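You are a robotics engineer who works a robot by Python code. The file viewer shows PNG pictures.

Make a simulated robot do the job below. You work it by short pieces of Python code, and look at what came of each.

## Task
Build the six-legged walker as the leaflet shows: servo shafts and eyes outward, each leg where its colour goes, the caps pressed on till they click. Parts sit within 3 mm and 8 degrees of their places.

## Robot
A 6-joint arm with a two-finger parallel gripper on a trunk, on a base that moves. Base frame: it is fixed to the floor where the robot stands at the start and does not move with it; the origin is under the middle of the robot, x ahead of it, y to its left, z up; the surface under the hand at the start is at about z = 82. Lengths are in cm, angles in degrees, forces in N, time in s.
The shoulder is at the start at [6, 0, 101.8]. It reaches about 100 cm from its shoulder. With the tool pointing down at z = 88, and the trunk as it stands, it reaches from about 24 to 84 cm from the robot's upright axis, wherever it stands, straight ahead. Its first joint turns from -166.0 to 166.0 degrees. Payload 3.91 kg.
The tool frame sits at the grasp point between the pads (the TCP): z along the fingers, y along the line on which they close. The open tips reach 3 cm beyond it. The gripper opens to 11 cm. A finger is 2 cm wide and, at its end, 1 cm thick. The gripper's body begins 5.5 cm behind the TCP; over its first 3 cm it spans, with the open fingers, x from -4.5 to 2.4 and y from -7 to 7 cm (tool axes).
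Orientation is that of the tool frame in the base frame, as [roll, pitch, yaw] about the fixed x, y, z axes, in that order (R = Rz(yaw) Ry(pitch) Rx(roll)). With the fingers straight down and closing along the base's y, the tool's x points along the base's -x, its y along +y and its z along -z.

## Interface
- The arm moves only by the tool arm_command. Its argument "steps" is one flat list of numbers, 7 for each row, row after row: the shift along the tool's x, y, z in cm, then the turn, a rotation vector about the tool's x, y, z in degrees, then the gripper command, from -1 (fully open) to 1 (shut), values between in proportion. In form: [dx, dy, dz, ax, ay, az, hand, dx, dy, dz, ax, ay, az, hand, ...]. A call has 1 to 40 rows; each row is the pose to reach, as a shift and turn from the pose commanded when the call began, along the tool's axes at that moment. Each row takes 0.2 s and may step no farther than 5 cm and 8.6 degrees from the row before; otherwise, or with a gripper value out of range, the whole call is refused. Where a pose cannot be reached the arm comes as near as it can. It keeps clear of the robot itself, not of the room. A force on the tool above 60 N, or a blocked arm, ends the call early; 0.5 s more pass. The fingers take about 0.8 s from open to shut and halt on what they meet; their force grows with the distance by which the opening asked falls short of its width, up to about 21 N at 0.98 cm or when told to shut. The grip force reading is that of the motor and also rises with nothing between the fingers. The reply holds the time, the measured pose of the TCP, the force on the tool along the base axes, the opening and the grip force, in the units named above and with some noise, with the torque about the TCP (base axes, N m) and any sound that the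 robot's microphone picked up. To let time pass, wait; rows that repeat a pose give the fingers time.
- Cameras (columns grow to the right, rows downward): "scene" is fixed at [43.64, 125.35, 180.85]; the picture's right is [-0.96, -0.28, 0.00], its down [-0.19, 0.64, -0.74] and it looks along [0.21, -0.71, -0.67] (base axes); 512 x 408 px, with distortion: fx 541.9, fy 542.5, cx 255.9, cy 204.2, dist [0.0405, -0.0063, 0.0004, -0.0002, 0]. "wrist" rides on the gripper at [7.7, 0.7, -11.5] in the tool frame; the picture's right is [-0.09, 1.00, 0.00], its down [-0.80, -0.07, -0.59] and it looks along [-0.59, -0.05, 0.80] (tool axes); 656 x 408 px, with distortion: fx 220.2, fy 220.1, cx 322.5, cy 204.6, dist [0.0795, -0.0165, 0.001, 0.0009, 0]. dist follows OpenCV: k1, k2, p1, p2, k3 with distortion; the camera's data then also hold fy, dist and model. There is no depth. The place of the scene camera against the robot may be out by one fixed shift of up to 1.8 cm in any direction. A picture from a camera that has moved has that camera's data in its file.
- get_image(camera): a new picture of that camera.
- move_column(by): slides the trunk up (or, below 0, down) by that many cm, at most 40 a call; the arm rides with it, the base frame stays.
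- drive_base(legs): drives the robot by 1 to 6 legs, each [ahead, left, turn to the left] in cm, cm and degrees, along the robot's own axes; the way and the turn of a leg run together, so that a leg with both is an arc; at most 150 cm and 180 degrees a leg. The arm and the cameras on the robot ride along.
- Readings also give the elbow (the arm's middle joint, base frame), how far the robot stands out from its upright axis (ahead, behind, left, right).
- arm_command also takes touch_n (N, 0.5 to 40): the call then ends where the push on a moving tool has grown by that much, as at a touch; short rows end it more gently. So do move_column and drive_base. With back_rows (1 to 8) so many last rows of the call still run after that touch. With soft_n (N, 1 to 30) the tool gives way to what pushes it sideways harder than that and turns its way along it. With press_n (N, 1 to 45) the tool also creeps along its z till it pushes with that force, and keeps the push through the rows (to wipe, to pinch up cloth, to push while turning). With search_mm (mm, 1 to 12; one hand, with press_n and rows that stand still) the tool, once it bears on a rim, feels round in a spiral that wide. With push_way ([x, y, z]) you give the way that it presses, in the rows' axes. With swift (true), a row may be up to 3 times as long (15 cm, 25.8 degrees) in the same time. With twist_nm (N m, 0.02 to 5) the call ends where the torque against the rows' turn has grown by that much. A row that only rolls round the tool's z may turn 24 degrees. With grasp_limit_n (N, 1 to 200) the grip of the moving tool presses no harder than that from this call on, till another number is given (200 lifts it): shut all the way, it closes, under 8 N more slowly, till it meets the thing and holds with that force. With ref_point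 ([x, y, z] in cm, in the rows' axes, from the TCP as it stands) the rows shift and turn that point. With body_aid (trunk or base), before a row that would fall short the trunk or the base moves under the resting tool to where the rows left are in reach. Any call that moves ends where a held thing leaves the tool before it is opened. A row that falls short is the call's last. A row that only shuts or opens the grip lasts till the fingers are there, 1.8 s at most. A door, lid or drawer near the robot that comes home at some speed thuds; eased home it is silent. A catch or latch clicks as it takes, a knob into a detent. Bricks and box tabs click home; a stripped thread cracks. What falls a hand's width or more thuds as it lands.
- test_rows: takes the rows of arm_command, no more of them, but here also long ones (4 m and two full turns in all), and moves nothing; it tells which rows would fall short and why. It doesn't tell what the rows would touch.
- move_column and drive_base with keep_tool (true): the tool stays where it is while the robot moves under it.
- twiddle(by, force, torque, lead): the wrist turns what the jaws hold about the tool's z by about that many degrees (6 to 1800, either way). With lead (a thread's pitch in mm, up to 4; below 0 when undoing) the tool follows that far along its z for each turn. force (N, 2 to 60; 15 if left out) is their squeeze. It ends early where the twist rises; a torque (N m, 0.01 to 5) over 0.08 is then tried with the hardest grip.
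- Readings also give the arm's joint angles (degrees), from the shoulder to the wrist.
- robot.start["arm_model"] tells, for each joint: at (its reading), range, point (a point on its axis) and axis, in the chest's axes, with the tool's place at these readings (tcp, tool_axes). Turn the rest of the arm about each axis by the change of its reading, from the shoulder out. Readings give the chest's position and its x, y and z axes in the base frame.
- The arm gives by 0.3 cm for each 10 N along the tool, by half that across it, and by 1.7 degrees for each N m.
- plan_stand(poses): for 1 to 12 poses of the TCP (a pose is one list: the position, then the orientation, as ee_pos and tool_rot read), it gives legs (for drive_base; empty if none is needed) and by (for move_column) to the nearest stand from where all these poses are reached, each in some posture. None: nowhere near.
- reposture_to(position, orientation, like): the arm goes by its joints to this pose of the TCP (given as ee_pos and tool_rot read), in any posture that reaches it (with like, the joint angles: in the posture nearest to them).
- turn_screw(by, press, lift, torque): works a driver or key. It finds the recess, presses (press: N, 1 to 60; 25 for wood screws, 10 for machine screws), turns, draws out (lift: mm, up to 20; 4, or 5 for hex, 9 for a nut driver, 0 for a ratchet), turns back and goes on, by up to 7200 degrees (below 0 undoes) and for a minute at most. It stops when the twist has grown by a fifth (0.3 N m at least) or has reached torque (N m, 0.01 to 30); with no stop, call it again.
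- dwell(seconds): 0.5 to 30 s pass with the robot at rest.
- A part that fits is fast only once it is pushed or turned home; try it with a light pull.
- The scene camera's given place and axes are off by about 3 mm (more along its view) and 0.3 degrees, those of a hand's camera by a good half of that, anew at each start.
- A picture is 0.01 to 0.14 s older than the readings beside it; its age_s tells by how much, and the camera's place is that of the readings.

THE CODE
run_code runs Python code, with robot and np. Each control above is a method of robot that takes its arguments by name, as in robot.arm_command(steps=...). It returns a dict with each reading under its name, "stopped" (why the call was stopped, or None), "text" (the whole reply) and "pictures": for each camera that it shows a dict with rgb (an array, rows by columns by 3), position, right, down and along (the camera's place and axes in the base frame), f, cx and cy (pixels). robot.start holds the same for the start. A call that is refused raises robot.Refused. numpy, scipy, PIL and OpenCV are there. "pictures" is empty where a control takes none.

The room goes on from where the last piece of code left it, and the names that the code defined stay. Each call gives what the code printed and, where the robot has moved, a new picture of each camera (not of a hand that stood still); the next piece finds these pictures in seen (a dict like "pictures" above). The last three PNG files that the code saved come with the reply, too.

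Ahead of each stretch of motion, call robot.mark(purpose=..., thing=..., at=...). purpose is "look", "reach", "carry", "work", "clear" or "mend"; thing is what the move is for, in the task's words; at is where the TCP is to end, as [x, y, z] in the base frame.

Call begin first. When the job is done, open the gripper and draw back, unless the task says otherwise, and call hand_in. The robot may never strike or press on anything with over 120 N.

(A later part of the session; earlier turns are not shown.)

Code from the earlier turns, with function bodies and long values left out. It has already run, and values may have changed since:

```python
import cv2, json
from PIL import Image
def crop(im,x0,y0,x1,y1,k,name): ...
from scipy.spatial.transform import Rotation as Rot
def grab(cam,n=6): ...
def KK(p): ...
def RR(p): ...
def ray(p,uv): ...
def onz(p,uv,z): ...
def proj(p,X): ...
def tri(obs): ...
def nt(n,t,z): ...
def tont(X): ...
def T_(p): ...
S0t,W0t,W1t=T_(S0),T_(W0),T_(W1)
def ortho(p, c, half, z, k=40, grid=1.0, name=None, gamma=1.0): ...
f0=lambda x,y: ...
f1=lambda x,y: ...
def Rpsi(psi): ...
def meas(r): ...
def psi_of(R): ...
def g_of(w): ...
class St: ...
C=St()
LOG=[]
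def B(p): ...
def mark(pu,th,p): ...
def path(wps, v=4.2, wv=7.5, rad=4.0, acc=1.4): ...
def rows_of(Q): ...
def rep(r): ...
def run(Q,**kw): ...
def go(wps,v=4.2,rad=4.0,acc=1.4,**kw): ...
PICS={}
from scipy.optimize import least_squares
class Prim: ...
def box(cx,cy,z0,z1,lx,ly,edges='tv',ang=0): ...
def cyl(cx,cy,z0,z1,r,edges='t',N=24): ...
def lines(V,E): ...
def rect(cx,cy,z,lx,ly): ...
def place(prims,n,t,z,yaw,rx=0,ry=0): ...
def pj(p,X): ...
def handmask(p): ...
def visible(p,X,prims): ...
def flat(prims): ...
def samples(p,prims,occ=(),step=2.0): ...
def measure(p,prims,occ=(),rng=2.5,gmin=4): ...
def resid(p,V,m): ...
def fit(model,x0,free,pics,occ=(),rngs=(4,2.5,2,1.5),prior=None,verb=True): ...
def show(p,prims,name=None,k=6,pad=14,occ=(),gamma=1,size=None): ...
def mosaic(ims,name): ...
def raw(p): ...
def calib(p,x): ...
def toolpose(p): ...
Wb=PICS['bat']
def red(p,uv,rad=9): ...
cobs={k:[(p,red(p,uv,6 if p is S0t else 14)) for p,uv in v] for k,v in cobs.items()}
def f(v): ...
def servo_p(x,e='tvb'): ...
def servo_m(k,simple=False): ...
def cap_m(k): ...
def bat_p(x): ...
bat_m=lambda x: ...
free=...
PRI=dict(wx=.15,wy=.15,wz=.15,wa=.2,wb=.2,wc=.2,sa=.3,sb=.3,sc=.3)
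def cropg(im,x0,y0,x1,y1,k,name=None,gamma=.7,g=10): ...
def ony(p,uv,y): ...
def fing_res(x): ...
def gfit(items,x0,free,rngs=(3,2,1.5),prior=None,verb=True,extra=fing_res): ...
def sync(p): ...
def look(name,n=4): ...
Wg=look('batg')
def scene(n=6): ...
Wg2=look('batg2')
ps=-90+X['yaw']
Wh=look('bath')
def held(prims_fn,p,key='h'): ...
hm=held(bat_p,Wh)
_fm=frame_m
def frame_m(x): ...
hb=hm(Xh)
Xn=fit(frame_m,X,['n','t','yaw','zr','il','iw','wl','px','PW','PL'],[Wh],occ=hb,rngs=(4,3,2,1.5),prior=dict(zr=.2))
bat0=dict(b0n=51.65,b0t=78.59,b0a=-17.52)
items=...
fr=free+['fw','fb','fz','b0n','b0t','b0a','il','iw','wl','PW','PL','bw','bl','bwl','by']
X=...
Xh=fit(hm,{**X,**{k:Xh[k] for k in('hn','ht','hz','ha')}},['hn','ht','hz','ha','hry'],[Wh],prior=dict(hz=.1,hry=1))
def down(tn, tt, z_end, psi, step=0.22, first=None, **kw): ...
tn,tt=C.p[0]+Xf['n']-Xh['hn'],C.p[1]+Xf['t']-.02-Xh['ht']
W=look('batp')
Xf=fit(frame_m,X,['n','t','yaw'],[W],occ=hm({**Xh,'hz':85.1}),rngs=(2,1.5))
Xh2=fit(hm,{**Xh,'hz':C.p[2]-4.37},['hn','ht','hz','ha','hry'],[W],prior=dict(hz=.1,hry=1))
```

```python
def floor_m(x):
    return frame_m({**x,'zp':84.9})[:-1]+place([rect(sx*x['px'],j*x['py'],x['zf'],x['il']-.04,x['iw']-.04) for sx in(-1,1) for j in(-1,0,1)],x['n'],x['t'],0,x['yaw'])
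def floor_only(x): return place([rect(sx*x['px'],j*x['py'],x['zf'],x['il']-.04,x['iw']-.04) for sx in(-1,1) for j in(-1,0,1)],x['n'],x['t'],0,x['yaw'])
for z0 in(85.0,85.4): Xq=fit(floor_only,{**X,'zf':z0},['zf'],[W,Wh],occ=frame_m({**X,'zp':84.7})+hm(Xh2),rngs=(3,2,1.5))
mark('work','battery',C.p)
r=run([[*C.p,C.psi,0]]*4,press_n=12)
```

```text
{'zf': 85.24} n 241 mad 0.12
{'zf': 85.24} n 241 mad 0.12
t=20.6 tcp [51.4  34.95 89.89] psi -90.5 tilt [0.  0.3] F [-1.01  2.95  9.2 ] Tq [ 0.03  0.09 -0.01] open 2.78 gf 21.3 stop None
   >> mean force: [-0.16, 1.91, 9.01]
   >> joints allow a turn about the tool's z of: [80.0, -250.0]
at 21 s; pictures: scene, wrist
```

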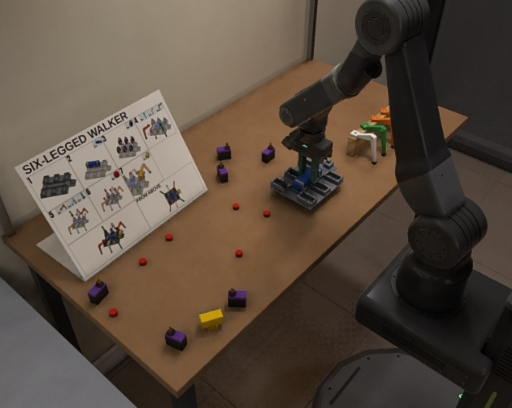

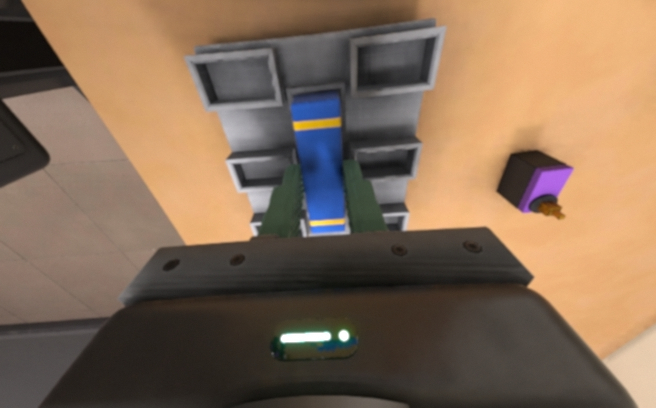

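```python
W2=look('batp2'); print(toolpose(W2)[0],toolpose(W)[0])
Xf=fit(frame_m,{**X,'zp':85.2},['n','t','yaw','zr'],[W2],occ=hm(Xh2),rngs=(2,1.5))
Xh3=fit(hm,Xh2,['hn','ht','hz','ha','hry'],[W2],prior=dict(hz=.3,hry=1))
for k,p in PICS.items(): print(k,toolpose(p)[0]-p['meas'][0],np.degrees(Rot.from_matrix(toolpose(p)[1]@p['meas'][1].T).as_rotvec()))
S2=scene(); 
Xs=fit(hm,Xh2,['hz'],[S2],occ=frame_m(X)); show(S2,frame_m(X)+hm(Xh2),'a.png',k=10);
```

```text
sync: actual-cmd [ 0.03  0.08 -0.16] dpsi 0.01 tilt [-0.18  0.38]
[51.43 35.03 89.73] [51.4  35.03 89.73]
{'n': 51.428, 't': 35.066, 'yaw': -0.353, 'zr': 86.586} n 1084 mad 0.26
{'hn': 51.425, 'ht': 35.175, 'hz': 85.429, 'ha': -90.325, 'hry': 1.029} n 192 mad 0.26
bat [-0.01 -0.05  0.02] [ 0.02 -0.14  0.03]
W0 [ 0.01 -0.01  0.04] [-0.09 -0.01 -0.08]
W1 [-0.01  0.06 -0.06] [0.03 0.1  0.05]
batg [ 0.14  0.11 -0.14] [0.02 0.05 0.16]
batg2 [-0.02  0.05 -0.04] [-0.03  0.04  0.07]
bath [ 0.01  0.07 -0.15] [ 0.05  0.2  -0.06]
batp [ 0.03  0.07 -0.16] [0.08 0.18 0.03]
batp2 [ 0.03  0.08 -0.16] [0.08 0.18 0.05]
{'hz': 85.322} n 40 mad 0.24
at 21 s; pictures: a.png
```

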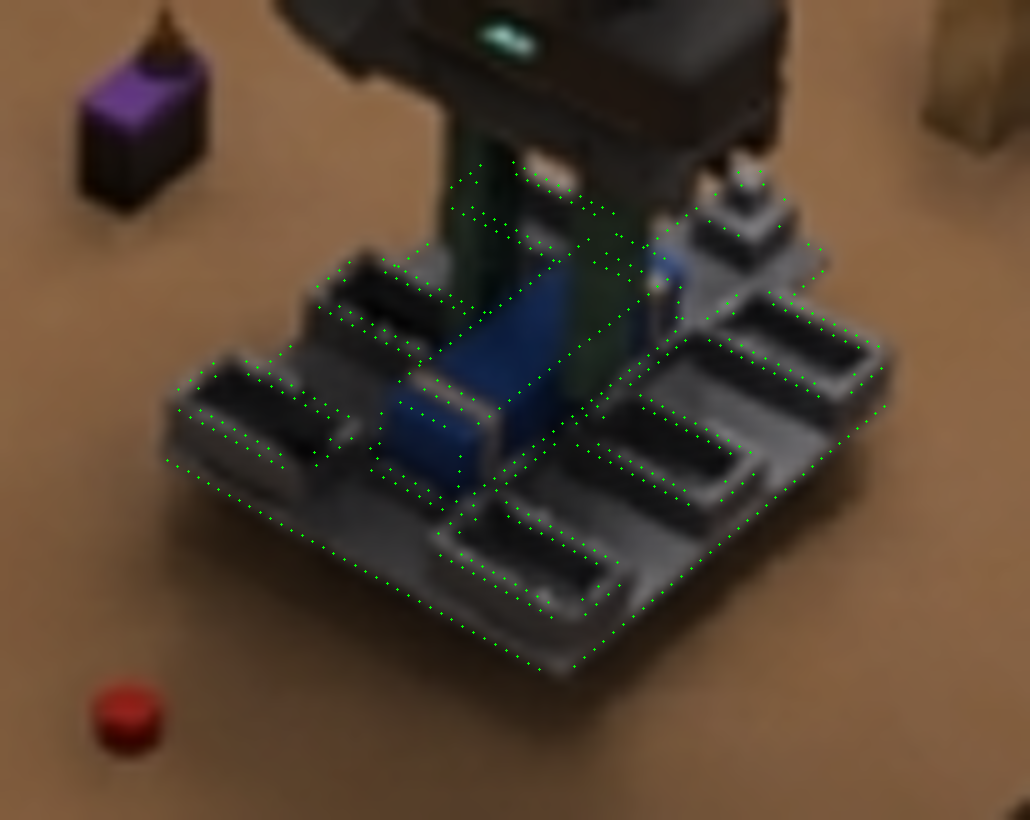

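```python
X['zp']=85.2
bl=onz(S0t,(85,281),82.6);br=onz(S0t,(207.5,189.5),82.6); print(bl,br,np.linalg.norm(bl-br))
e=(br-bl)/np.linalg.norm(br-bl); nn=np.array([-e[1],e[0],0])
def f(v): 
    up=nn*v[0]+np.array([0,0,v[1]]); return (pj(S0t,[bl+up,br+up])-np.array([[14.5,167.5],[159,89.5]])).ravel()
s=least_squares(f,[12,25]);print(s.x,s.fun); LEAF=np.array([bl,br,br+nn*s.x[0]+[0,0,s.x[1]],bl+nn*s.x[0]+[0,0,s.x[1]]]);print(LEAF)
for k in ['s2','s3','s4','s5']:
    X=fit(servo_m(k,True),X,[k+'n',k+'t',k+'a'],[S0t],rngs=(3,2,1.5))
LP=np.array([LEAF[0]+(LEAF[1]-LEAF[0])*a+(LEAF[3]-LEAF[0])*b for a in np.linspace(0,1,85) for b in np.linspace(0,1,60)])
def leafclear(p,psi):
    q=(LP-np.array(p))@Rpsi(psi); out=[]
    for lo,hi in[((-4.5,-7,-8.5),(2.4,7,-5.5)),((-5,-8,-28),(5,8,-8.5)),((0,-3,-17),(11,3,-9)),((-1,-4,-5.5),(1,4,2.5))]:
        out.append(np.linalg.norm(np.maximum(np.maximum(np.array(lo)-q,q-np.array(hi)),0),axis=1).min())
    return np.array(out)
for k,ps in[('s5',X['s5a']),('s4',X['s4a']+180),('s1',X['s1a']+180),('s6',X['s6a']+180)]: print(k,ps,leafclear((X[k+'n'],X[k+'t'],86.8),ps),leafclear((X[k+'n'],X[k+'t'],92),ps))
for k in('c2','c3'): print(k,leafclear((X[k+'n'],X[k+'t'],85.2),0))
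```

```text
[70.77 94.82 82.6 ] [72.38 52.73 82.6 ] 42.12272966391609
[14.92 26.1 ] [-0.02  0.2  -0.02 -0.21]
[[ 70.77  94.82  82.6 ]
 [ 72.38  52.73  82.6 ]
 [ 87.29  53.3  108.7 ]
 [ 85.68  95.39 108.7 ]]
{'s2n': 42.175, 's2t': 92.569, 's2a': 16.028} n 40 mad 0.13
{'s3n': 39.612, 's3t': 76.506, 's3a': 40.115} n 40 mad 0.13
{'s4n': 79.158, 's4t': 39.03, 's4a': -129.391} n 30 mad 0.12
{'s5n': 72.731, 's5t': 46.417, 's5a': -28.509} n 26 mad 0.08
s5 -28.50854606948218 [1.17 1.04 6.35 2.37] [2.62 2.51 8.57 3.26]
s4 50.60880044897402 [ 6.09  5.85 12.35 10.55] [ 7.12  7.56 13.23 10.55]
s1 104.13960040039203 [3.91 4.08 7.49 2.85] [ 6.48  6.66 10.07  5.37]
s6 92.63851562756484 [17.28 16.89 23.   20.64] [17.87 17.59 24.   20.96]
c2 [ 5.31  6.33 11.08  5.09]
c3 [ 4.45  5.47 10.22  4.1 ]
at 21 s; pictures: none, as the robot has not moved
```

```python
P,R=toolpose(W2)
im=cv2.resize(S2['rgb'][70:200,260:370],None,fx=9,fy=9,interpolation=cv2.INTER_CUBIC); im=(255*(im/255.)**.55).astype(np.uint8)
for lo,hi,col in[((-4.5,-7,-8.5),(2.4,7,-5.5),(0,255,0)),((-5,-8,-14),(5,8,-8.5),(255,255,0))]:
    b=box((lo[0]+hi[0])/2,(lo[1]+hi[1])/2,lo[2],hi[2],hi[0]-lo[0],hi[1]-lo[1],'tvb'); uv=(pj(S2,b.V@R.T+P)-[260,70]+.5)*9
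    for a,c in b.E: cv2.line(im,tuple(uv[a].astype(int).tolist()),tuple(uv[c].astype(int).tolist()),col,1)
Image.fromarray(im).save('a.png')
```

```text
at 21 s; pictures: a.png
```

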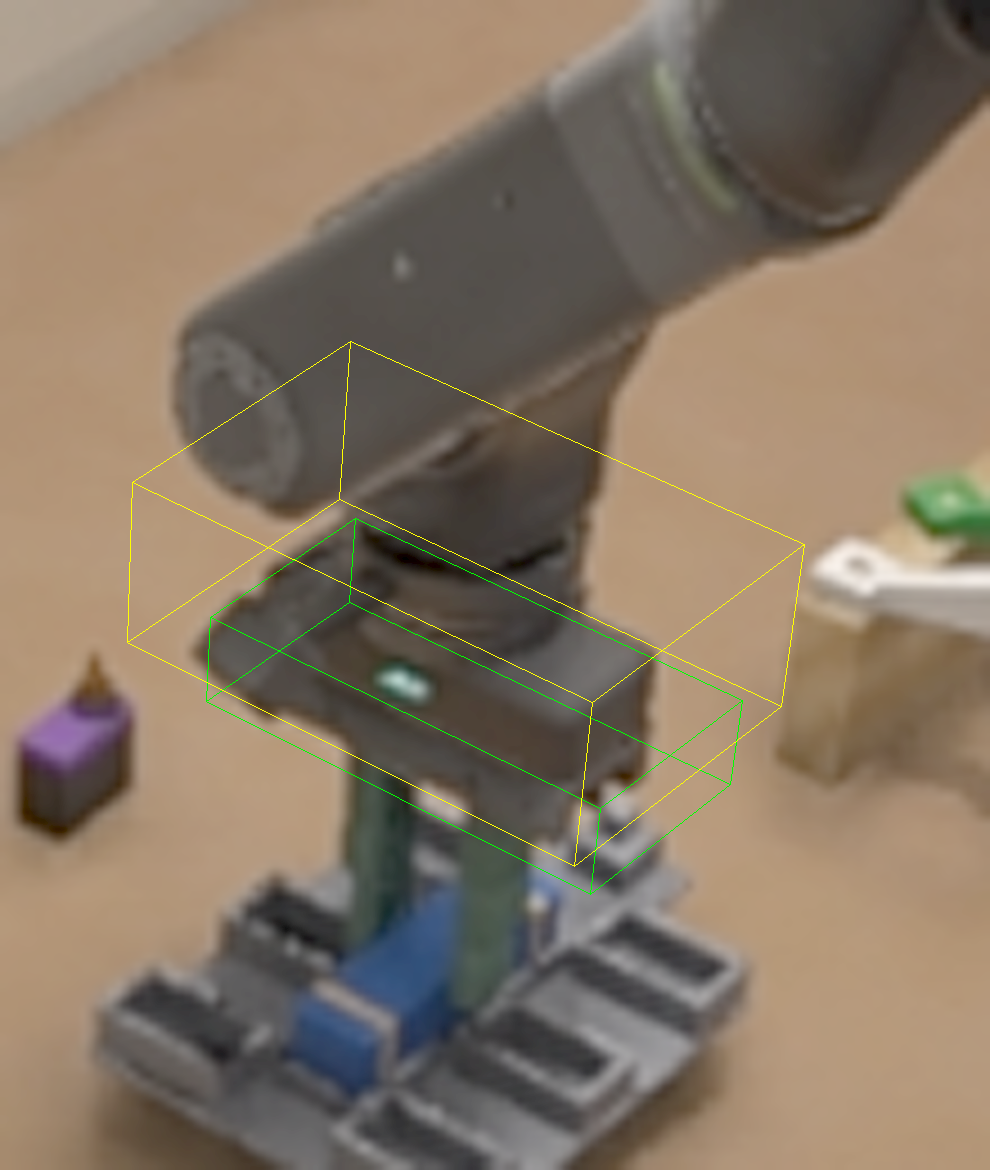

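```python
PLACED=[]  # prims of parts already on the frame, in the frame's own axes
PLACED+=place(bat_p(X),0,0,85.3,90)
def built(x): return frame_m(x)+place(PLACED,x['n'],x['t'],0,x['yaw'])
def fpos(a,b,x=None):
    x=x or X; c,s=np.cos(np.radians(x['yaw'])),np.sin(np.radians(x['yaw'])); return np.array([x['n']+c*a-s*b,x['t']+s*a+c*b])
def release(w,thing):
    mark('clear',thing,C.p); return run([[*C.p,C.psi,w]])
def reach_servo(k,near,ztr=94.5):
    ps=X[k+'a']+(180 if near else 0); ps=(ps+180)%360-180
    h=(X[k+'n'],X[k+'t'],90.6); mark('reach','servo',(h[0],h[1],86.8))
    go([(C.p[0],C.p[1],ztr,C.psi,C.w),(h[0],h[1],ztr,ps,4.2),(*h,ps,4.2)],rad=2.5)
    p=look(k+'h'); Y=fit(servo_m(k),X,[k+'n',k+'t',k+'a'],[p],rngs=(5,3,2,1.5))
    print('moved vs estimate',[round(Y[k+s]-X[k+s],2) for s in'nta']); X.update(Y)
    show(p,servo_m(k)(X),'a.png',size=600); return p
release(4.4,'battery'); C.p[2]-=0.0
C.p,_=meas(LOG[-1])
p=reach_servo('s5',False)
```

```text
t=21.8 tcp [51.4  34.86 89.7 ] psi -90.6 tilt [-0.2  0.4] F [-0.23 -0.22  0.3 ] Tq [-0.02  0.02 -0.01] open 4.35 gf 0.0 stop None
   >> mean force: [0.25, 0.83, 0.45]
   >> joints allow a turn about the tool's z of: [80.0, -250.0]
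t=24.9 tcp [72.81 46.5  90.27] psi -28.4 tilt [-0.14 -0.26] F [-0.96 -0.55  0.6 ] Tq [0.   0.   0.01] open 4.13 gf 0.0 stop None
   >> joints allow a turn about the tool's z of: [130.0, -200.0]
sync: actual-cmd [ 0.02  0.12 -0.46] dpsi 0.04 tilt [-0.22 -0.31]
{'s5n': 72.627, 's5t': 46.357, 's5a': -28.229} n 167 mad 0.36
moved vs estimate [-0.1, -0.06, 0.28]
at 25 s; pictures: scene, wrist, a.png
```

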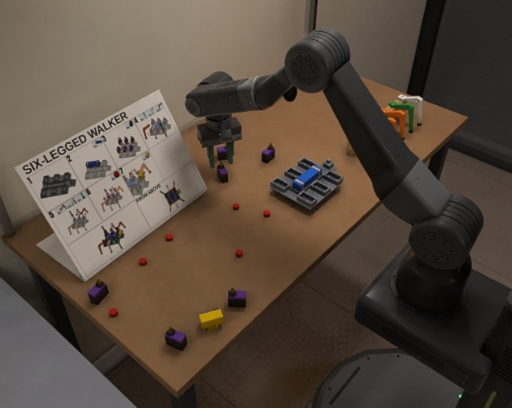

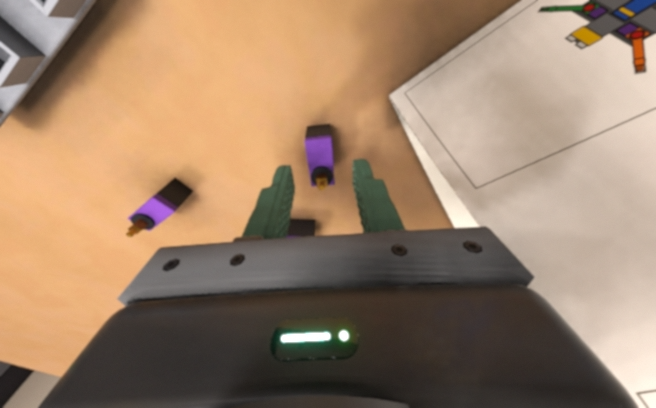

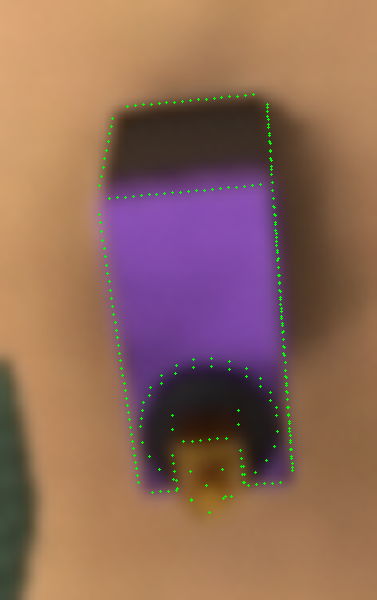

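```python
print('leaf corner',onz(p,(389,96),82.6),LEAF[1])
X['band']=.5
def servo_p(x,e='tvb'):
    H=x['SH'];z1=H+x['bh'];z2=z1+x['qh']
    return [box(0,0,0,H,x['SL'],x['SW'],e),cyl(x['so'],0,H,z1,x['br'],'tb'),box(x['so'],0,z1,z2,x['qw'],x['qw'],'tv'),cyl(x['so'],0,z2,z2+x['ph'],x['pw']/2,'t',12),rect(0,0,H-x['band'],x['SL'],x['SW'])]
def servo_m(k,simple=False): return lambda x:place([servo_p(x)[i] for i in((0,4) if simple else range(5))],x[k+'n'],x[k+'t'],x['zt'],x[k+'a'])
ks=['s1','s5','s6']
X=gfit([(servo_m('s1'),[Wb,Wg]),(servo_m('s6'),[Wh,W2,p]),(servo_m('s5'),[p,S0t])],X,[k+s for k in ks for s in'nta']+['SH','SL','SW','band','so','br','bh','qw','qh','pw','ph'],rngs=(2,1.5),prior={k:.3 for k in['SH','SL','SW','band','so','br','bh','qw','qh','pw','ph']})
Y=fit(servo_m('s5'),X,['s5n','s5t','s5a'],[p])
mosaic([show(p,servo_m('s5')(Y),size=600),show(p,servo_m('s6')(X),size=600)],'a.png')
```

```text
leaf corner [72.2  53.07 82.6 ] [72.38 52.73 82.6 ]
{'s1n': 64.35, 's1t': 95.48, 's1a': -75.82, 's5n': 72.63, 's5t': 46.37, 's5a': -27.88, 's6n': 68.57, 's6t': 31.02, 's6a': -86.82, 'SH': 3.46, 'SL': 3.93, 'SW': 1.96, 'band': 0.59, 'so': 0.99, 'br': 0.89, 'bh': 0.18, 'qw': 0.81, 'qh': 1.01, 'pw': 0.47, 'ph': 0.65} n 1434 mad 0.36
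{'s5n': 72.622, 's5t': 46.37, 's5a': -27.923} n 205 mad 0.28
at 25 s; pictures: a.png
```

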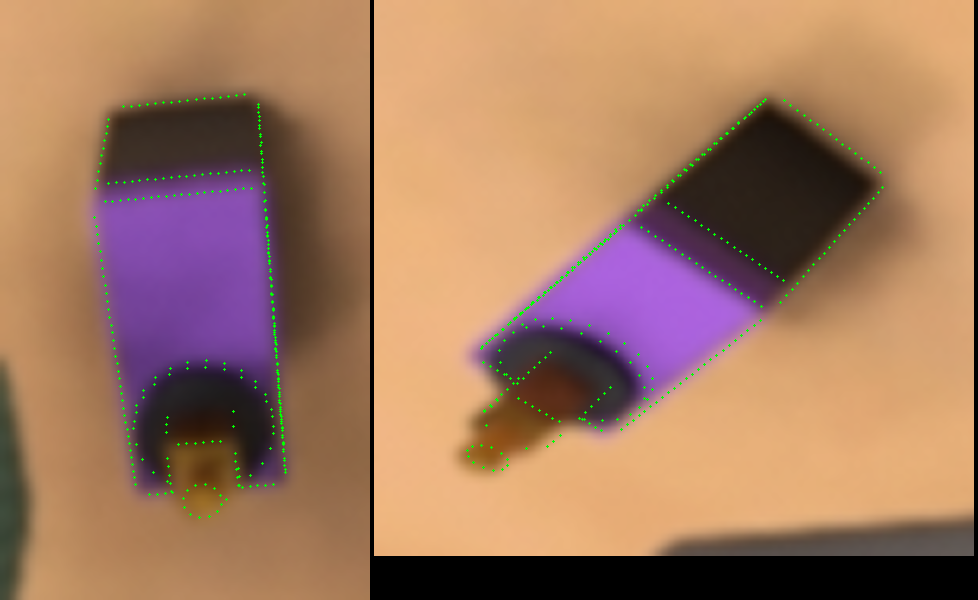

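```python
GZ=86.85
def grip_servo(k,near):
    ps=X[k+'a']+(180 if near else 0); ps=C.psi+(ps-C.psi+180)%360-180
    g=(X[k+'n'],X[k+'t'],GZ); mark('reach','servo',g)
    Q=path([(g[0],g[1],C.p[2]-1.0,ps,C.w),(*g,ps,C.w)],v=2.5,rad=1,acc=1.0)
    r=run(np.vstack([Q,[*g,ps,0]])); p=look(k+'g')
    ok=1.6<r['opening']<2.15
    if ok:
        Y=fit(servo_m(k),X,[k+'n',k+'t',k+'a'],[p]); P,R=toolpose(p)
        C.inhand=R.T@(np.array([Y[k+'n'],Y[k+'t'],X['zt']])-P); print('in hand',C.inhand)
    return ok
def carry_servo(k,near,j,ztr=95.6):
    q=fpos((-1 if near else 1)*X['px'],j*X['py']); ps=X['yaw']; o=Rpsi(ps)@C.inhand
    h=(q[0]-o[0],q[1]-o[1],X['zr']+.55-o[2]); mark('carry','servo',(h[0],h[1],X['zp']-o[2]))
    go([(C.p[0],C.p[1],ztr,C.psi,0),(h[0],h[1],ztr,ps,0),(*h,ps,0)],rad=2.5)
    return meas_servo(k,near,j)
def meas_servo(k,near,j,tag='c'):
    p=look(k+tag); P,R=toolpose(p); o=P+R@C.inhand
    H=dict(X); H.update(hn=o[0],ht=o[1],hz=o[2],ha=C.psi+(180 if near else 0),hrx=0,hry=0)
    hm=held(servo_p,p); H=fit(hm,H,['hn','ht','hz','ha'],[p],prior=dict(hz=.03,ha=.5),rngs=(3,2,1.5))
    F=fit(frame_m,X,['n','t','yaw'],[p],occ=hm(H)+place(PLACED,X['n'],X['t'],0,X['yaw']),rngs=(3,2,1.5))
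    q=fpos((-1 if near else 1)*X['px'],j*X['py'],F)
    d=q-[H['hn'],H['ht']]; print('correction',d,'by grasp',q-o[:2],'dpsi %.2f'%(F['yaw']-C.psi),'tilt',np.degrees(R[:2,2]))
    show(p,built(F)+hm(H),'a.png',size=1100)
    return d,F,H
if grip_servo('s5',False): d,F,H=carry_servo('s5',False,-1)
```

```text
t=27.1 tcp [72.63 46.24 87.05] psi -28.0 tilt [0. 0.] F [ 0.18  0.08 -0.5 ] Tq [-0.01 -0.02  0.01] open 1.97 gf 21.1 stop None
   >> joints allow a turn about the tool's z of: [130.0, -200.0]
sync: actual-cmd [-0.03 -0.07  0.04] dpsi -0.00 tilt [-0.13 -0.1 ]
{'s5n': 72.542, 's5t': 46.325, 's5a': -27.281} n 126 mad 0.29
in hand [0.06 0.01 4.3 ]
t=29.9 tcp [55.92 28.97 91.42] psi -0.6 tilt [-0.2  0. ] F [ 0.22 -0.23 -0.9 ] Tq [ 0.01  0.   -0.03] open 1.97 gf 20.6 stop None
   >> joints allow a turn about the tool's z of: [180.0, -160.0]
sync: actual-cmd [-0.03 -0.09 -0.07] dpsi -0.01 tilt [-0.32 -0.09]
{'hn': 55.772, 'ht': 28.954, 'hz': 87.212, 'ha': -0.117} n 115 mad 0.26
{'n': 51.338, 't': 34.953, 'yaw': -0.328} n 1161 mad 0.44
correction [ 0.04 -0.03] by grasp [-0.02 -0.01] dpsi 0.19 tilt [-0.32 -0.09]
at 30 s; pictures: scene, wrist, a.png
```

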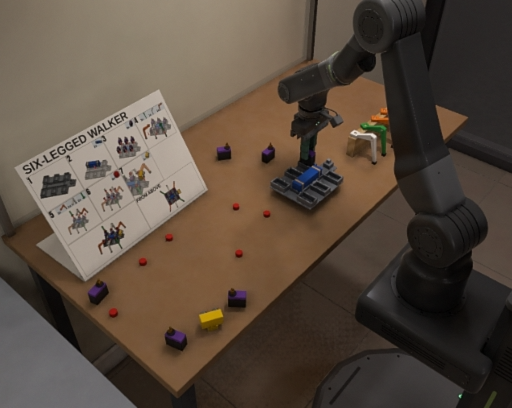

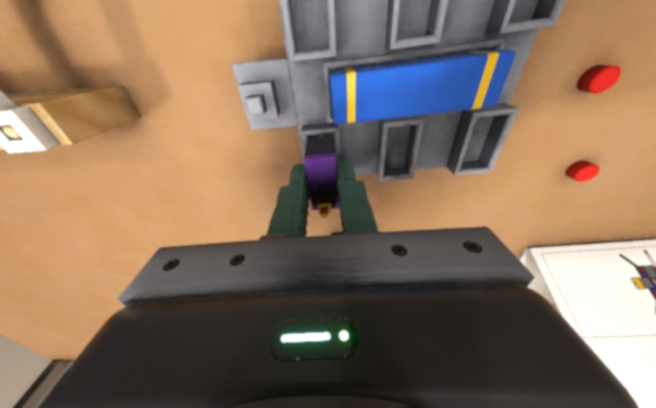

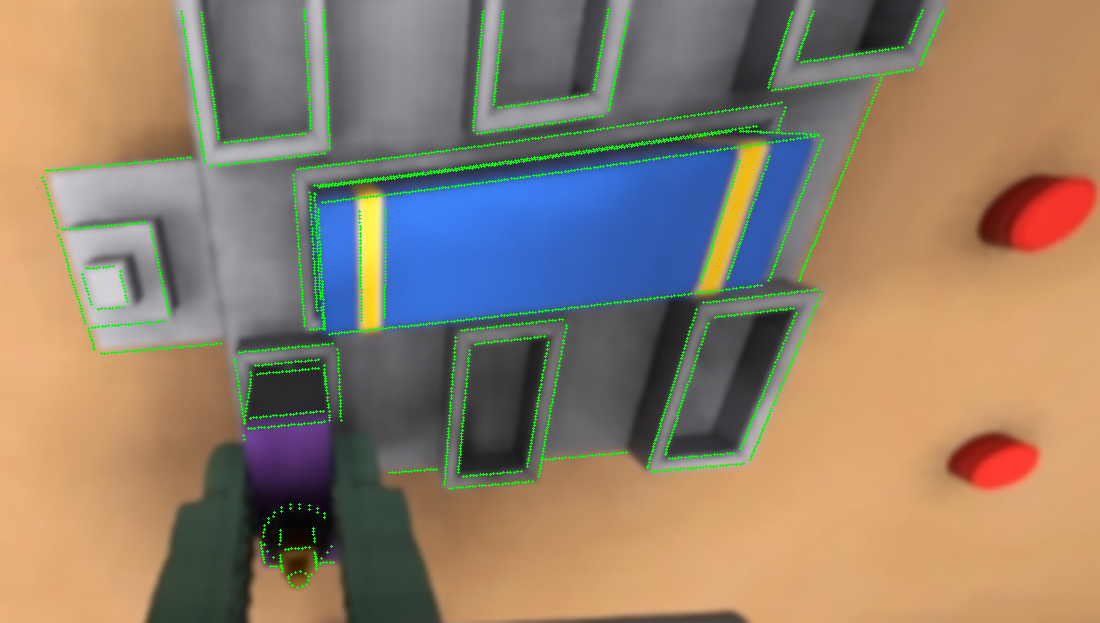

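```python
def rigid(prims,x):
    c=np.array([x['n'],x['t'],86.6]); R=Rot.from_euler('xy',[x.get('frx',0),x.get('fry',0)],degrees=True).as_matrix()
    return [Prim((p.V-c)@R.T+c+[0,0,x.get('fdz',0)],p.E,p.sil) for p in prims]
frame6=lambda x:rigid(frame_m(x),x)
built6=lambda x:rigid(built(x),x)
X.update(frx=0,fry=0,fdz=0)
def fit6(p,occ=(),rngs=(3,2,1.5),m=None):
    return fit(m or frame6,X,['n','t','yaw','fdz','frx','fry'],[p],occ=list(occ)+([] if m else place(PLACED,X['n'],X['t'],0,X['yaw'])),rngs=rngs,prior=dict(fdz=.1,frx=.15,fry=.15))
p=PICS['s5c']; F=fit6(p,held(servo_p,p)(H))
_P=PLACED;PLACED=[]
for k in('W0','W1','bath','batp2'): fit6(PICS[k],hb if k=='bath' else hm(Xh2) if k=='batp2' else ())
PLACED=_P
show(p,built6(F)+held(servo_p,p)(H),'a.png',size=1400);
print(fpos(X['px'],-X['py'],F)-[H['hn'],H['ht']])
```

```text
{'n': 51.35, 't': 34.971, 'yaw': -0.228, 'fdz': -0.093, 'frx': 0.814, 'fry': 0.198} n 1163 mad 0.43
{'n': 51.375, 't': 34.796, 'yaw': -0.695, 'fdz': 0.111, 'frx': -0.446, 'fry': 0.338} n 601 mad 0.34
{'n': 51.432, 't': 35.095, 'yaw': -0.499, 'fdz': 0.035, 'frx': -0.095, 'fry': -0.062} n 837 mad 0.25
{'n': 51.429, 't': 35.069, 'yaw': -0.483, 'fdz': -0.02, 'frx': -0.068, 'fry': -0.095} n 1026 mad 0.22
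{'n': 51.429, 't': 35.065, 'yaw': -0.355, 'fdz': -0.03, 'frx': -0.026, 'fry': 0.007} n 1085 mad 0.27
[ 0.06 -0.01]
at 30 s; pictures: a.png
```

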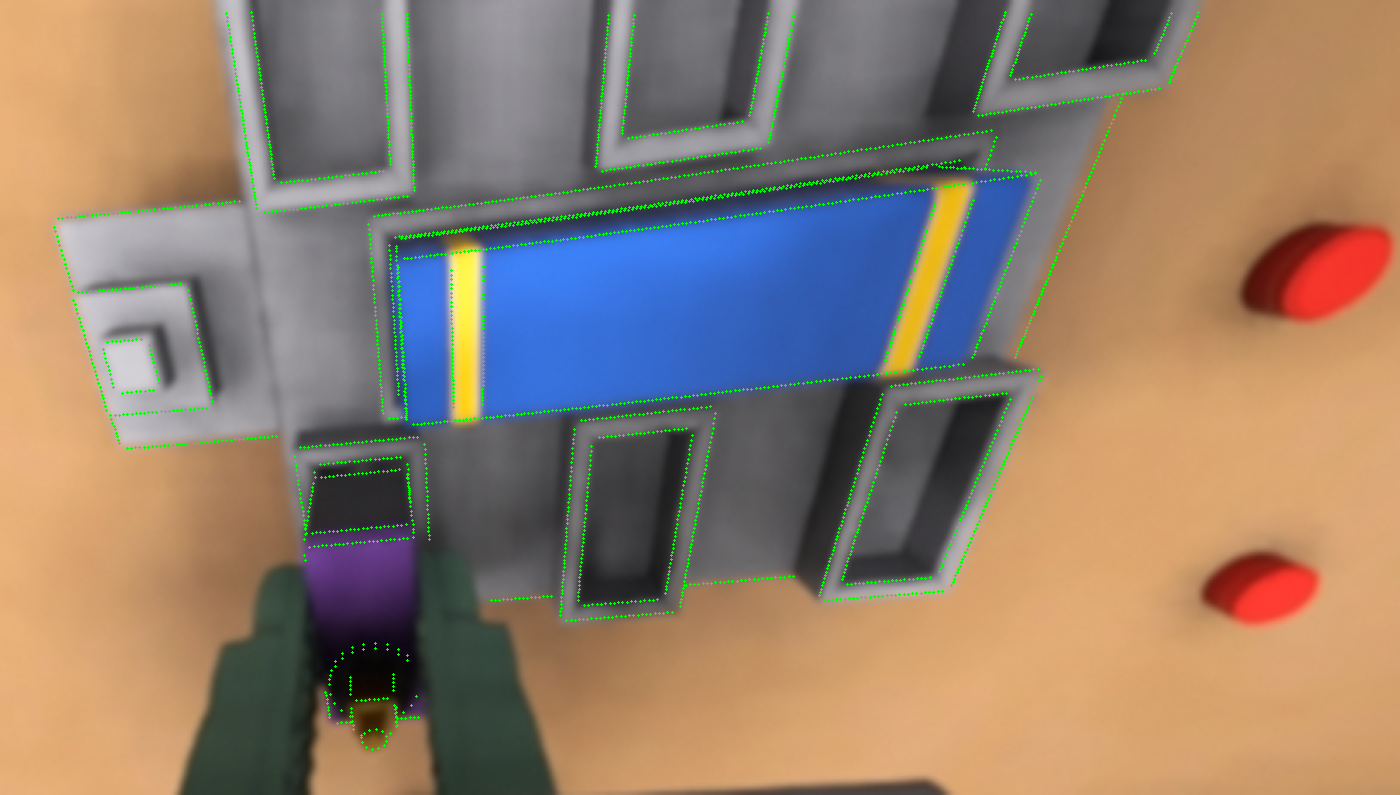

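```python
def insert_servo(d,dpsi):
    tn,tt=C.p[0]+d[0],C.p[1]+d[1]; zs=85.3+C.inhand[2]; mark('carry','servo',(tn,tt,zs))
    r=down(tn,tt,zs-.45,C.psi+dpsi,step=.25,touch_n=7); p=look('ins'); print('servo bottom at %.2f'%(C.p[2]-C.inhand[2])); return r,p
r,p=insert_servo((.03,-.02),.15)
F2=fit6(p,place(servo_p(X),*fpos(X['px'],-X['py']),85.3,0))
```

```text
t=32.5 tcp [56.   28.96 89.65] psi -0.6 tilt [-0.2 -0.1] F [-1.29 -1.03  0.3 ] Tq [-0.05  0.1  -0.01] open 1.97 gf 20.9 stop stopped in row 9: the force on the tool changed by as much as was asked; the commanded pose now lies on the row's line, as far along as the tool got
   >> joints allow a turn about the tool's z of: [180.0, -160.0]
   >> stopped in row 9: the force on the tool changed by as much as was asked; the commanded pose now lies on the row's line, as far along as the tool got
sync: actual-cmd [-0.06  0.03 -0.09] dpsi -0.21 tilt [-0.36 -0.15]
servo bottom at 85.26
{'n': 51.404, 't': 34.993, 'yaw': -0.246, 'fdz': -0.065, 'frx': 1.007, 'fry': 0.585} n 1244 mad 0.47
at 32 s; pictures: scene, wrist
```

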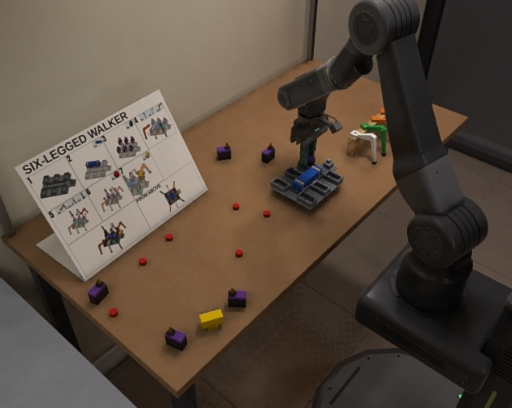

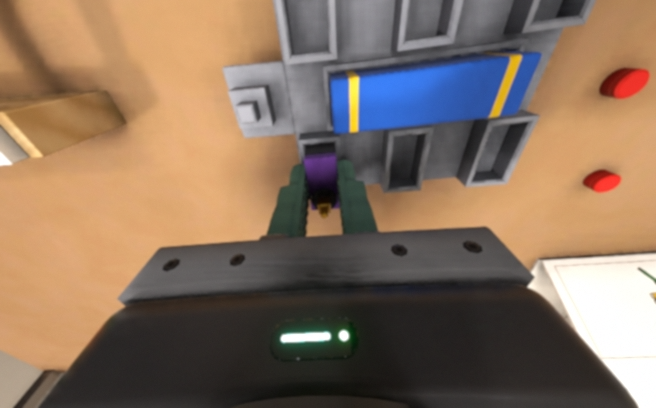

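```python
mark('work','servo',C.p)
r=run([[*C.p,C.psi,0]]*4,press_n=14); p2=look('ins2')
F2=fit6(p2,place(servo_p(X),*fpos(X['px'],-X['py']),85.3,0))
def showres(p,prims,name,occ=(),k=4,mag=10):
    m=measure(p,prims,occ,2); V,_=flat(prims); Xp=V[m['A']]*(1-m['S'][:,None])+V[m['B']]*m['S'][:,None]; u=pj(p,Xp); e=((m['u']-u)*m['n']).sum(1)[:,None]*m['n']
    x0,y0=np.maximum(u.min(0)-12,0).astype(int); x1,y1=(u.max(0)+12).astype(int)
    im=cv2.resize(np.ascontiguousarray(p['rgb'][y0:y1,x0:x1]),None,fx=k,fy=k,interpolation=cv2.INTER_CUBIC)
    for a,b in zip((u-[x0,y0]+.5)*k,e): cv2.circle(im,tuple(a.astype(int).tolist()),1,(0,255,0),-1); cv2.line(im,tuple(a.astype(int).tolist()),tuple((a+b*mag).astype(int).tolist()),(255,0,0),1)
    Image.fromarray(im).save(name)
Fq=fit(frame_m,X,['n','t','yaw'],[p2],occ=place(PLACED,X['n'],X['t'],0,X['yaw']))
showres(p2,frame_m(Fq),'a.png',place(PLACED,X['n'],X['t'],0,X['yaw']))
```

```text
t=33.4 tcp [55.99 28.97 89.63] psi -0.6 tilt [-0.1 -0.1] F [-2.04 -2.03 14.2 ] Tq [0.01 0.   0.  ] open 1.97 gf 21.9 stop None
   >> mean force: [-2.6, -0.01, 11.39]
   >> joints allow a turn about the tool's z of: [180.0, -160.0]
sync: actual-cmd [-0.05  0.04 -0.04] dpsi 0.03 tilt [-0.07 -0.13]
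{'n': 51.422, 't': 35.013, 'yaw': -0.259, 'fdz': -0.038, 'frx': 0.839, 'fry': 0.167} n 1251 mad 0.48
{'n': 51.417, 't': 35.013, 'yaw': -0.334} n 1284 mad 0.56
at 33 s; pictures: scene, wrist, a.png
```

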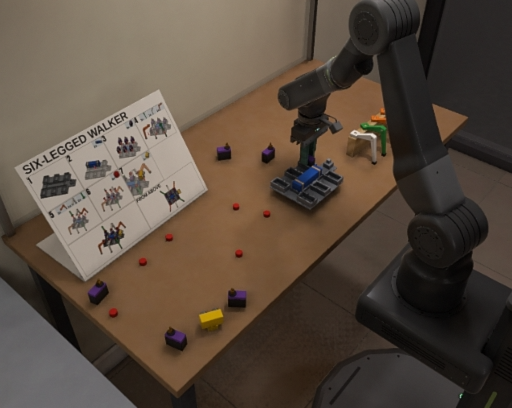

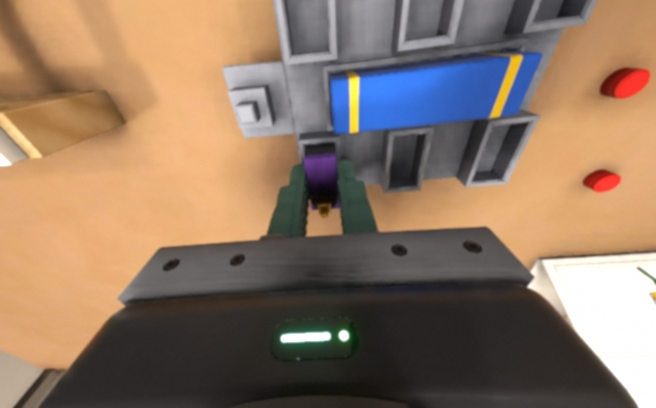

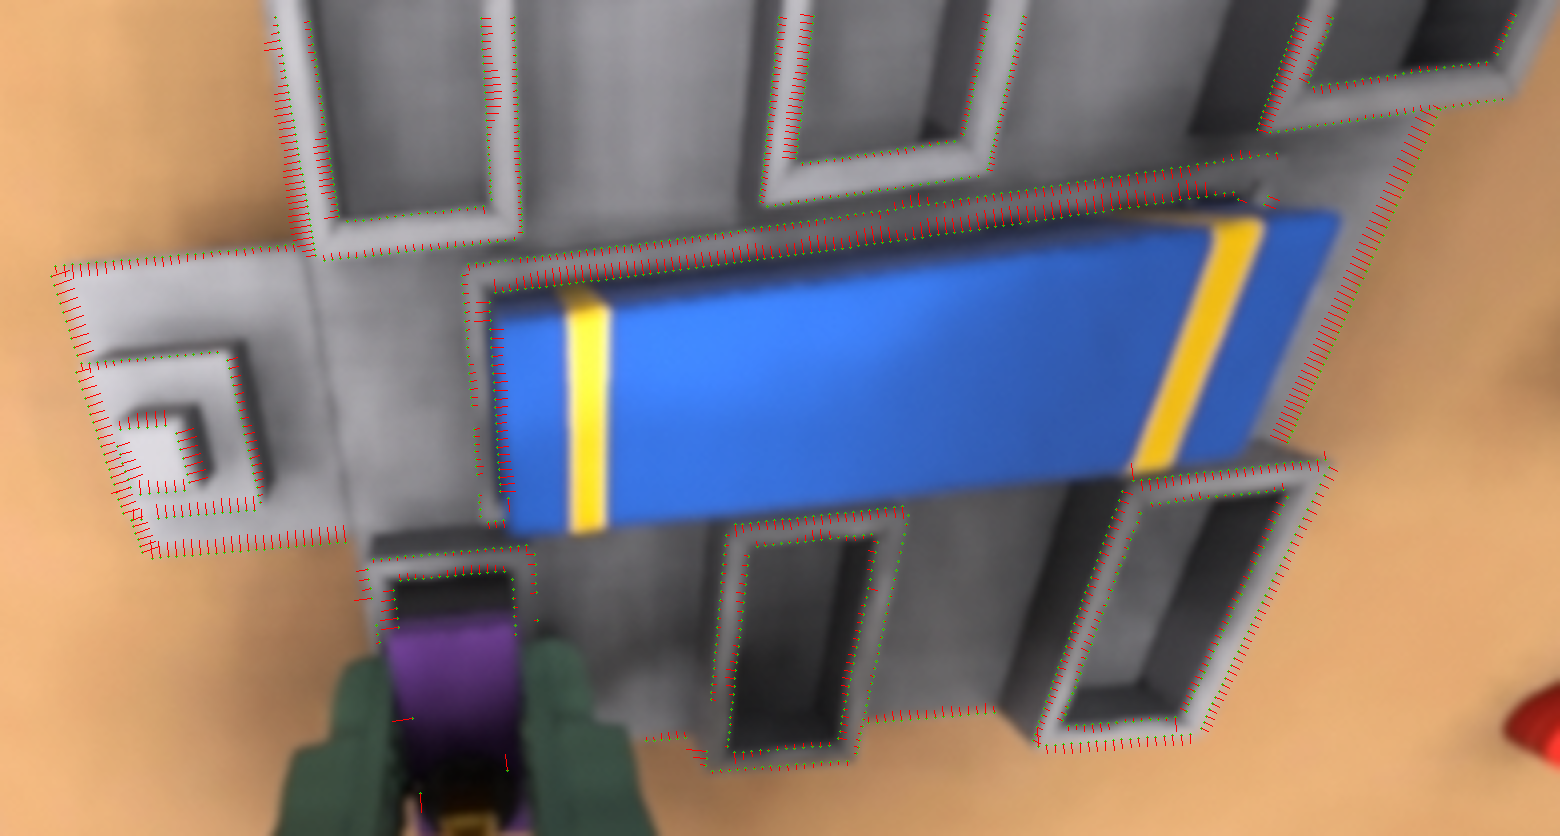

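```python
PLACED+=place(servo_p(X),X['px'],-X['py'],85.28,0)
def sub(x,i): return {**x,**{k:x[k+'_%d'%i] for k in('n','t','yaw','fdz','frx','fry')}}
occP=place(PLACED,X['n'],X['t'],0,X['yaw'])
pl=[(W1t,()),(Wh,hb),(W2,hm(Xh2)),(PICS['s5c'],occP+held(servo_p,p)(H)),(p2,occP)]
Y=dict(X)
for i in range(len(pl)):
    for k in('n','t','yaw','fdz','frx','fry'): Y[k+'_%d'%i]=X[k]
its=[((lambda x,i=i:frame6(sub(x,i))),[q],(lambda x,o=o:o)) for i,(q,o) in enumerate(pl)]
dims=['zp','PW','PL','ny','nw','wl','il','iw','px','py','zr','by','bw','bl','zb','bwl','hy','hz1','hw1','hz2','hw2']
pri={**{k:.3 for k in dims},**{k+'_%d'%i:v for i in range(9) for k,v in dict(n=.2,t=.2,yaw=.3,fdz=.03,frx=.08,fry=.08).items()}}
Y=gfit(its,Y,dims+[k+'_%d'%i for i in range(len(pl)) for k in('n','t','yaw','fdz','frx','fry')],rngs=(2.5,2,1.5),prior=pri)
X.update({k:Y[k] for k in dims})
```

```text
{'zp': 85.0, 'PW': 14.01, 'PL': 15.66, 'ny': -9.62, 'nw': 4.34, 'wl': 0.38, 'il': 4.09, 'iw': 2.09, 'px': 4.52, 'py': 6.02, 'zr': 86.59, 'by': 0.1, 'bw': 3.06, 'bl': 10.09, 'zb': 86.06, 'bwl': 0.27, 'hy': -10.05, 'hz1': 86.46, 'hw1': 2.2, 'hz2': 87.46, 'hw2': 0.91, 'n_0': 51.44, 't_0': 35.1, 'yaw_0': -0.47, 'fdz_0': 0.01, 'frx_0': -0.01, 'fry_0': -0.01, 'n_1': 51.43, 't_1': 35.05, 'yaw_1': -0.5, 'fdz_1': -0.02, 'frx_1': -0.04, 'fry_1': 0.02, 'n_2': 51.42, 't_2': 35.05, 'yaw_2': -0.37, 'fdz_2': -0.02, 'frx_2': -0.05, 'fry_2': 0.04, 'n_3': 51.35, 't_3': 34.96, 'yaw_3': -0.37, 'fdz_3': -0.01, 'frx_3': -0.01, 'fry_3': 0.02, 'n_4': 51.42, 't_4': 35.0, 'yaw_4': -0.4, 'fdz_4': 0.04, 'frx_4': -0.0, 'fry_4': -0.02} n 5536 mad 0.22
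at 33 s; pictures: none, as the robot has not moved
```

```python
X.update(n=51.41,t=35.02,yaw=-.35)
def letgo(w,thing,sag=0.):
    release(w,thing); C.p[2]-=sag
letgo(4.2,'servo',.35)
p=reach_servo('s4',True)
```

```text
t=35.1 tcp [56.03 28.99 89.63] psi -0.6 tilt [-0.4  0. ] F [ 0.28  0.35 -0.7 ] Tq [ 0.02 -0.04  0.01] open 4.25 gf 0.1 stop None
   >> mean force: [-0.69, -0.31, -0.23]
   >> joints allow a turn about the tool's z of: [180.0, -160.0]
t=37.9 tcp [79.2  39.15 90.19] psi 50.8 tilt [-0.36  0.03] F [ 0.65 -0.47  0.  ] Tq [ 0.02  0.01 -0.01] open 4.25 gf 0.0 stop None
   >> joints allow a turn about the tool's z of: [220.0, -120.0]
sync: actual-cmd [ 0.04  0.05 -0.34] dpsi 0.21 tilt [-0.35 -0.  ]
{'s4n': 79.035, 's4t': 38.848, 's4a': -125.869} n 198 mad 0.29
moved vs estimate [-0.12, -0.18, 3.52]
at 38 s; pictures: scene, wrist, a.png
```

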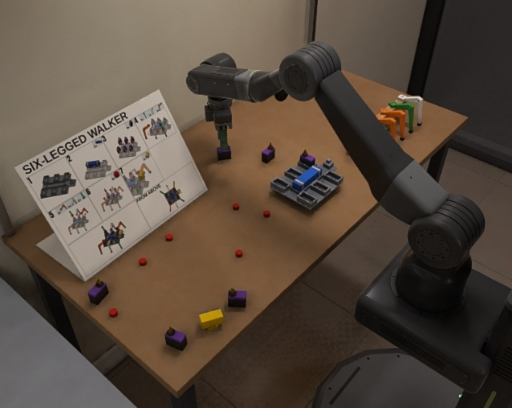

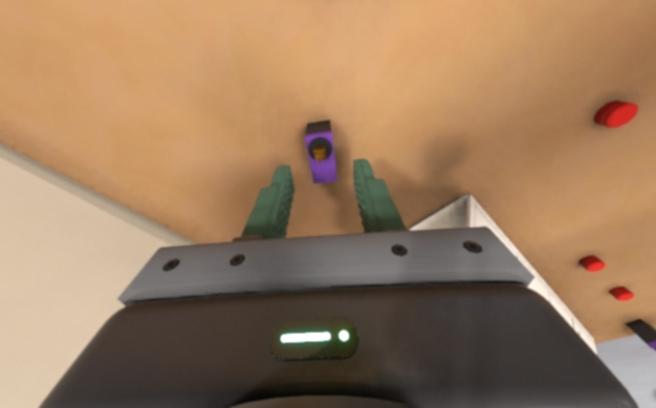

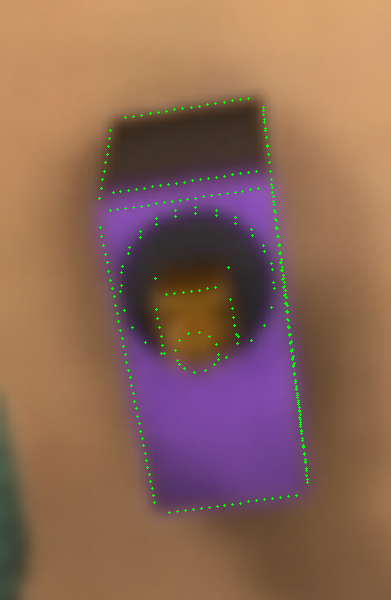

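```python
C.tilt=np.zeros(3)
_sync=sync
def sync(p):
    _sync(p); R=toolpose(p)[1]; v=Rot.from_matrix(R@Rpsi(psi_of(R)).T).as_rotvec(); v[2]=0; C.tilt=v
sync(p)
def rows_of(Q,level=None):
    if level is None: level=np.linalg.norm(Q[-1][:3]-C.p)>3
    C.level=level
    Rc=Rot.from_rotvec(C.tilt).as_matrix()@Rpsi(C.psi); out=[]
    for i,q in enumerate(Q):
        f=max(0,1-(i+1)/min(len(Q),5)) if level else 1
        Rq=Rot.from_rotvec(C.tilt*f).as_matrix()@Rpsi(q[3])
        out+=[float(x) for x in Rc.T@(q[:3]-C.p)]+[float(x) for x in np.degrees(Rot.from_matrix(Rc.T@Rq).as_rotvec())]+[g_of(q[4])]
    return out
_run=run
def run(Q,**kw):
    r=_run(Q,**kw)
    if C.level: C.tilt=np.zeros(3)
    return r
def meas_servo(k,near,j,tag='c'):
    p=look(k+tag); P,R=toolpose(p); o=P+R@C.inhand
    H=dict(X); H.update(hn=o[0],ht=o[1],hz=o[2],ha=C.psi+(180 if near else 0),hrx=0,hry=0)
    hm=held(servo_p,p); H=fit(hm,H,['hn','ht','hz','ha'],[p],prior=dict(hz=.03,ha=.5),rngs=(3,2,1.5))
    F=fit6(p,hm(H))
    q=fpos((-1 if near else 1)*X['px'],j*X['py'],F)
    d1=q-[H['hn'],H['ht']];d2=q-o[:2]; print('correction',d1,'by grasp',d2,'dpsi %.2f'%(F['yaw']-C.psi))
    show(p,built6(F)+hm(H),'a.png',size=1100)
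    return (d1+d2)/2,F,H
if grip_servo('s4',True): d,F,H=carry_servo('s4',True,-1)
```

```text
sync: actual-cmd [0. 0. 0.] dpsi 0.00 tilt [-0.35 -0.  ]
t=39.7 tcp [78.93 38.77 86.83] psi 54.3 tilt [0.56 0.09] F [0.12 0.71 0.9 ] Tq [-0.01  0.   -0.02] open 1.93 gf 20.9 stop None
   >> joints allow a turn about the tool's z of: [220.0, -110.0]
sync: actual-cmd [-0.09 -0.06  0.03] dpsi 0.20 tilt [ 0.55 -0.17]
{'s4n': 78.975, 's4t': 38.81, 's4a': -125.523} n 131 mad 0.27
in hand [-0.02  0.03  4.29]
t=42.9 tcp [46.77 29.15 91.6 ] psi -0.8 tilt [-0.4   0.21] F [-1.19 -0.76  0.1 ] Tq [-0.03  0.02 -0.02] open 1.93 gf 21.0 stop None
   >> joints allow a turn about the tool's z of: [180.0, -150.0]
sync: actual-cmd [-0.14  0.3   0.13] dpsi -0.36 tilt [-0.33  0.2 ]
{'hn': 46.721, 'ht': 29.298, 'hz': 87.289, 'ha': 179.561} n 111 mad 0.25
{'n': 51.241, 't': 34.978, 'yaw': -0.414, 'fdz': 0.122, 'frx': -0.126, 'fry': 0.282} n 693 mad 0.34
correction [-0.04 -0.31] by grasp [-0.01 -0.35] dpsi 0.30
at 43 s; pictures: scene, wrist, a.png
```

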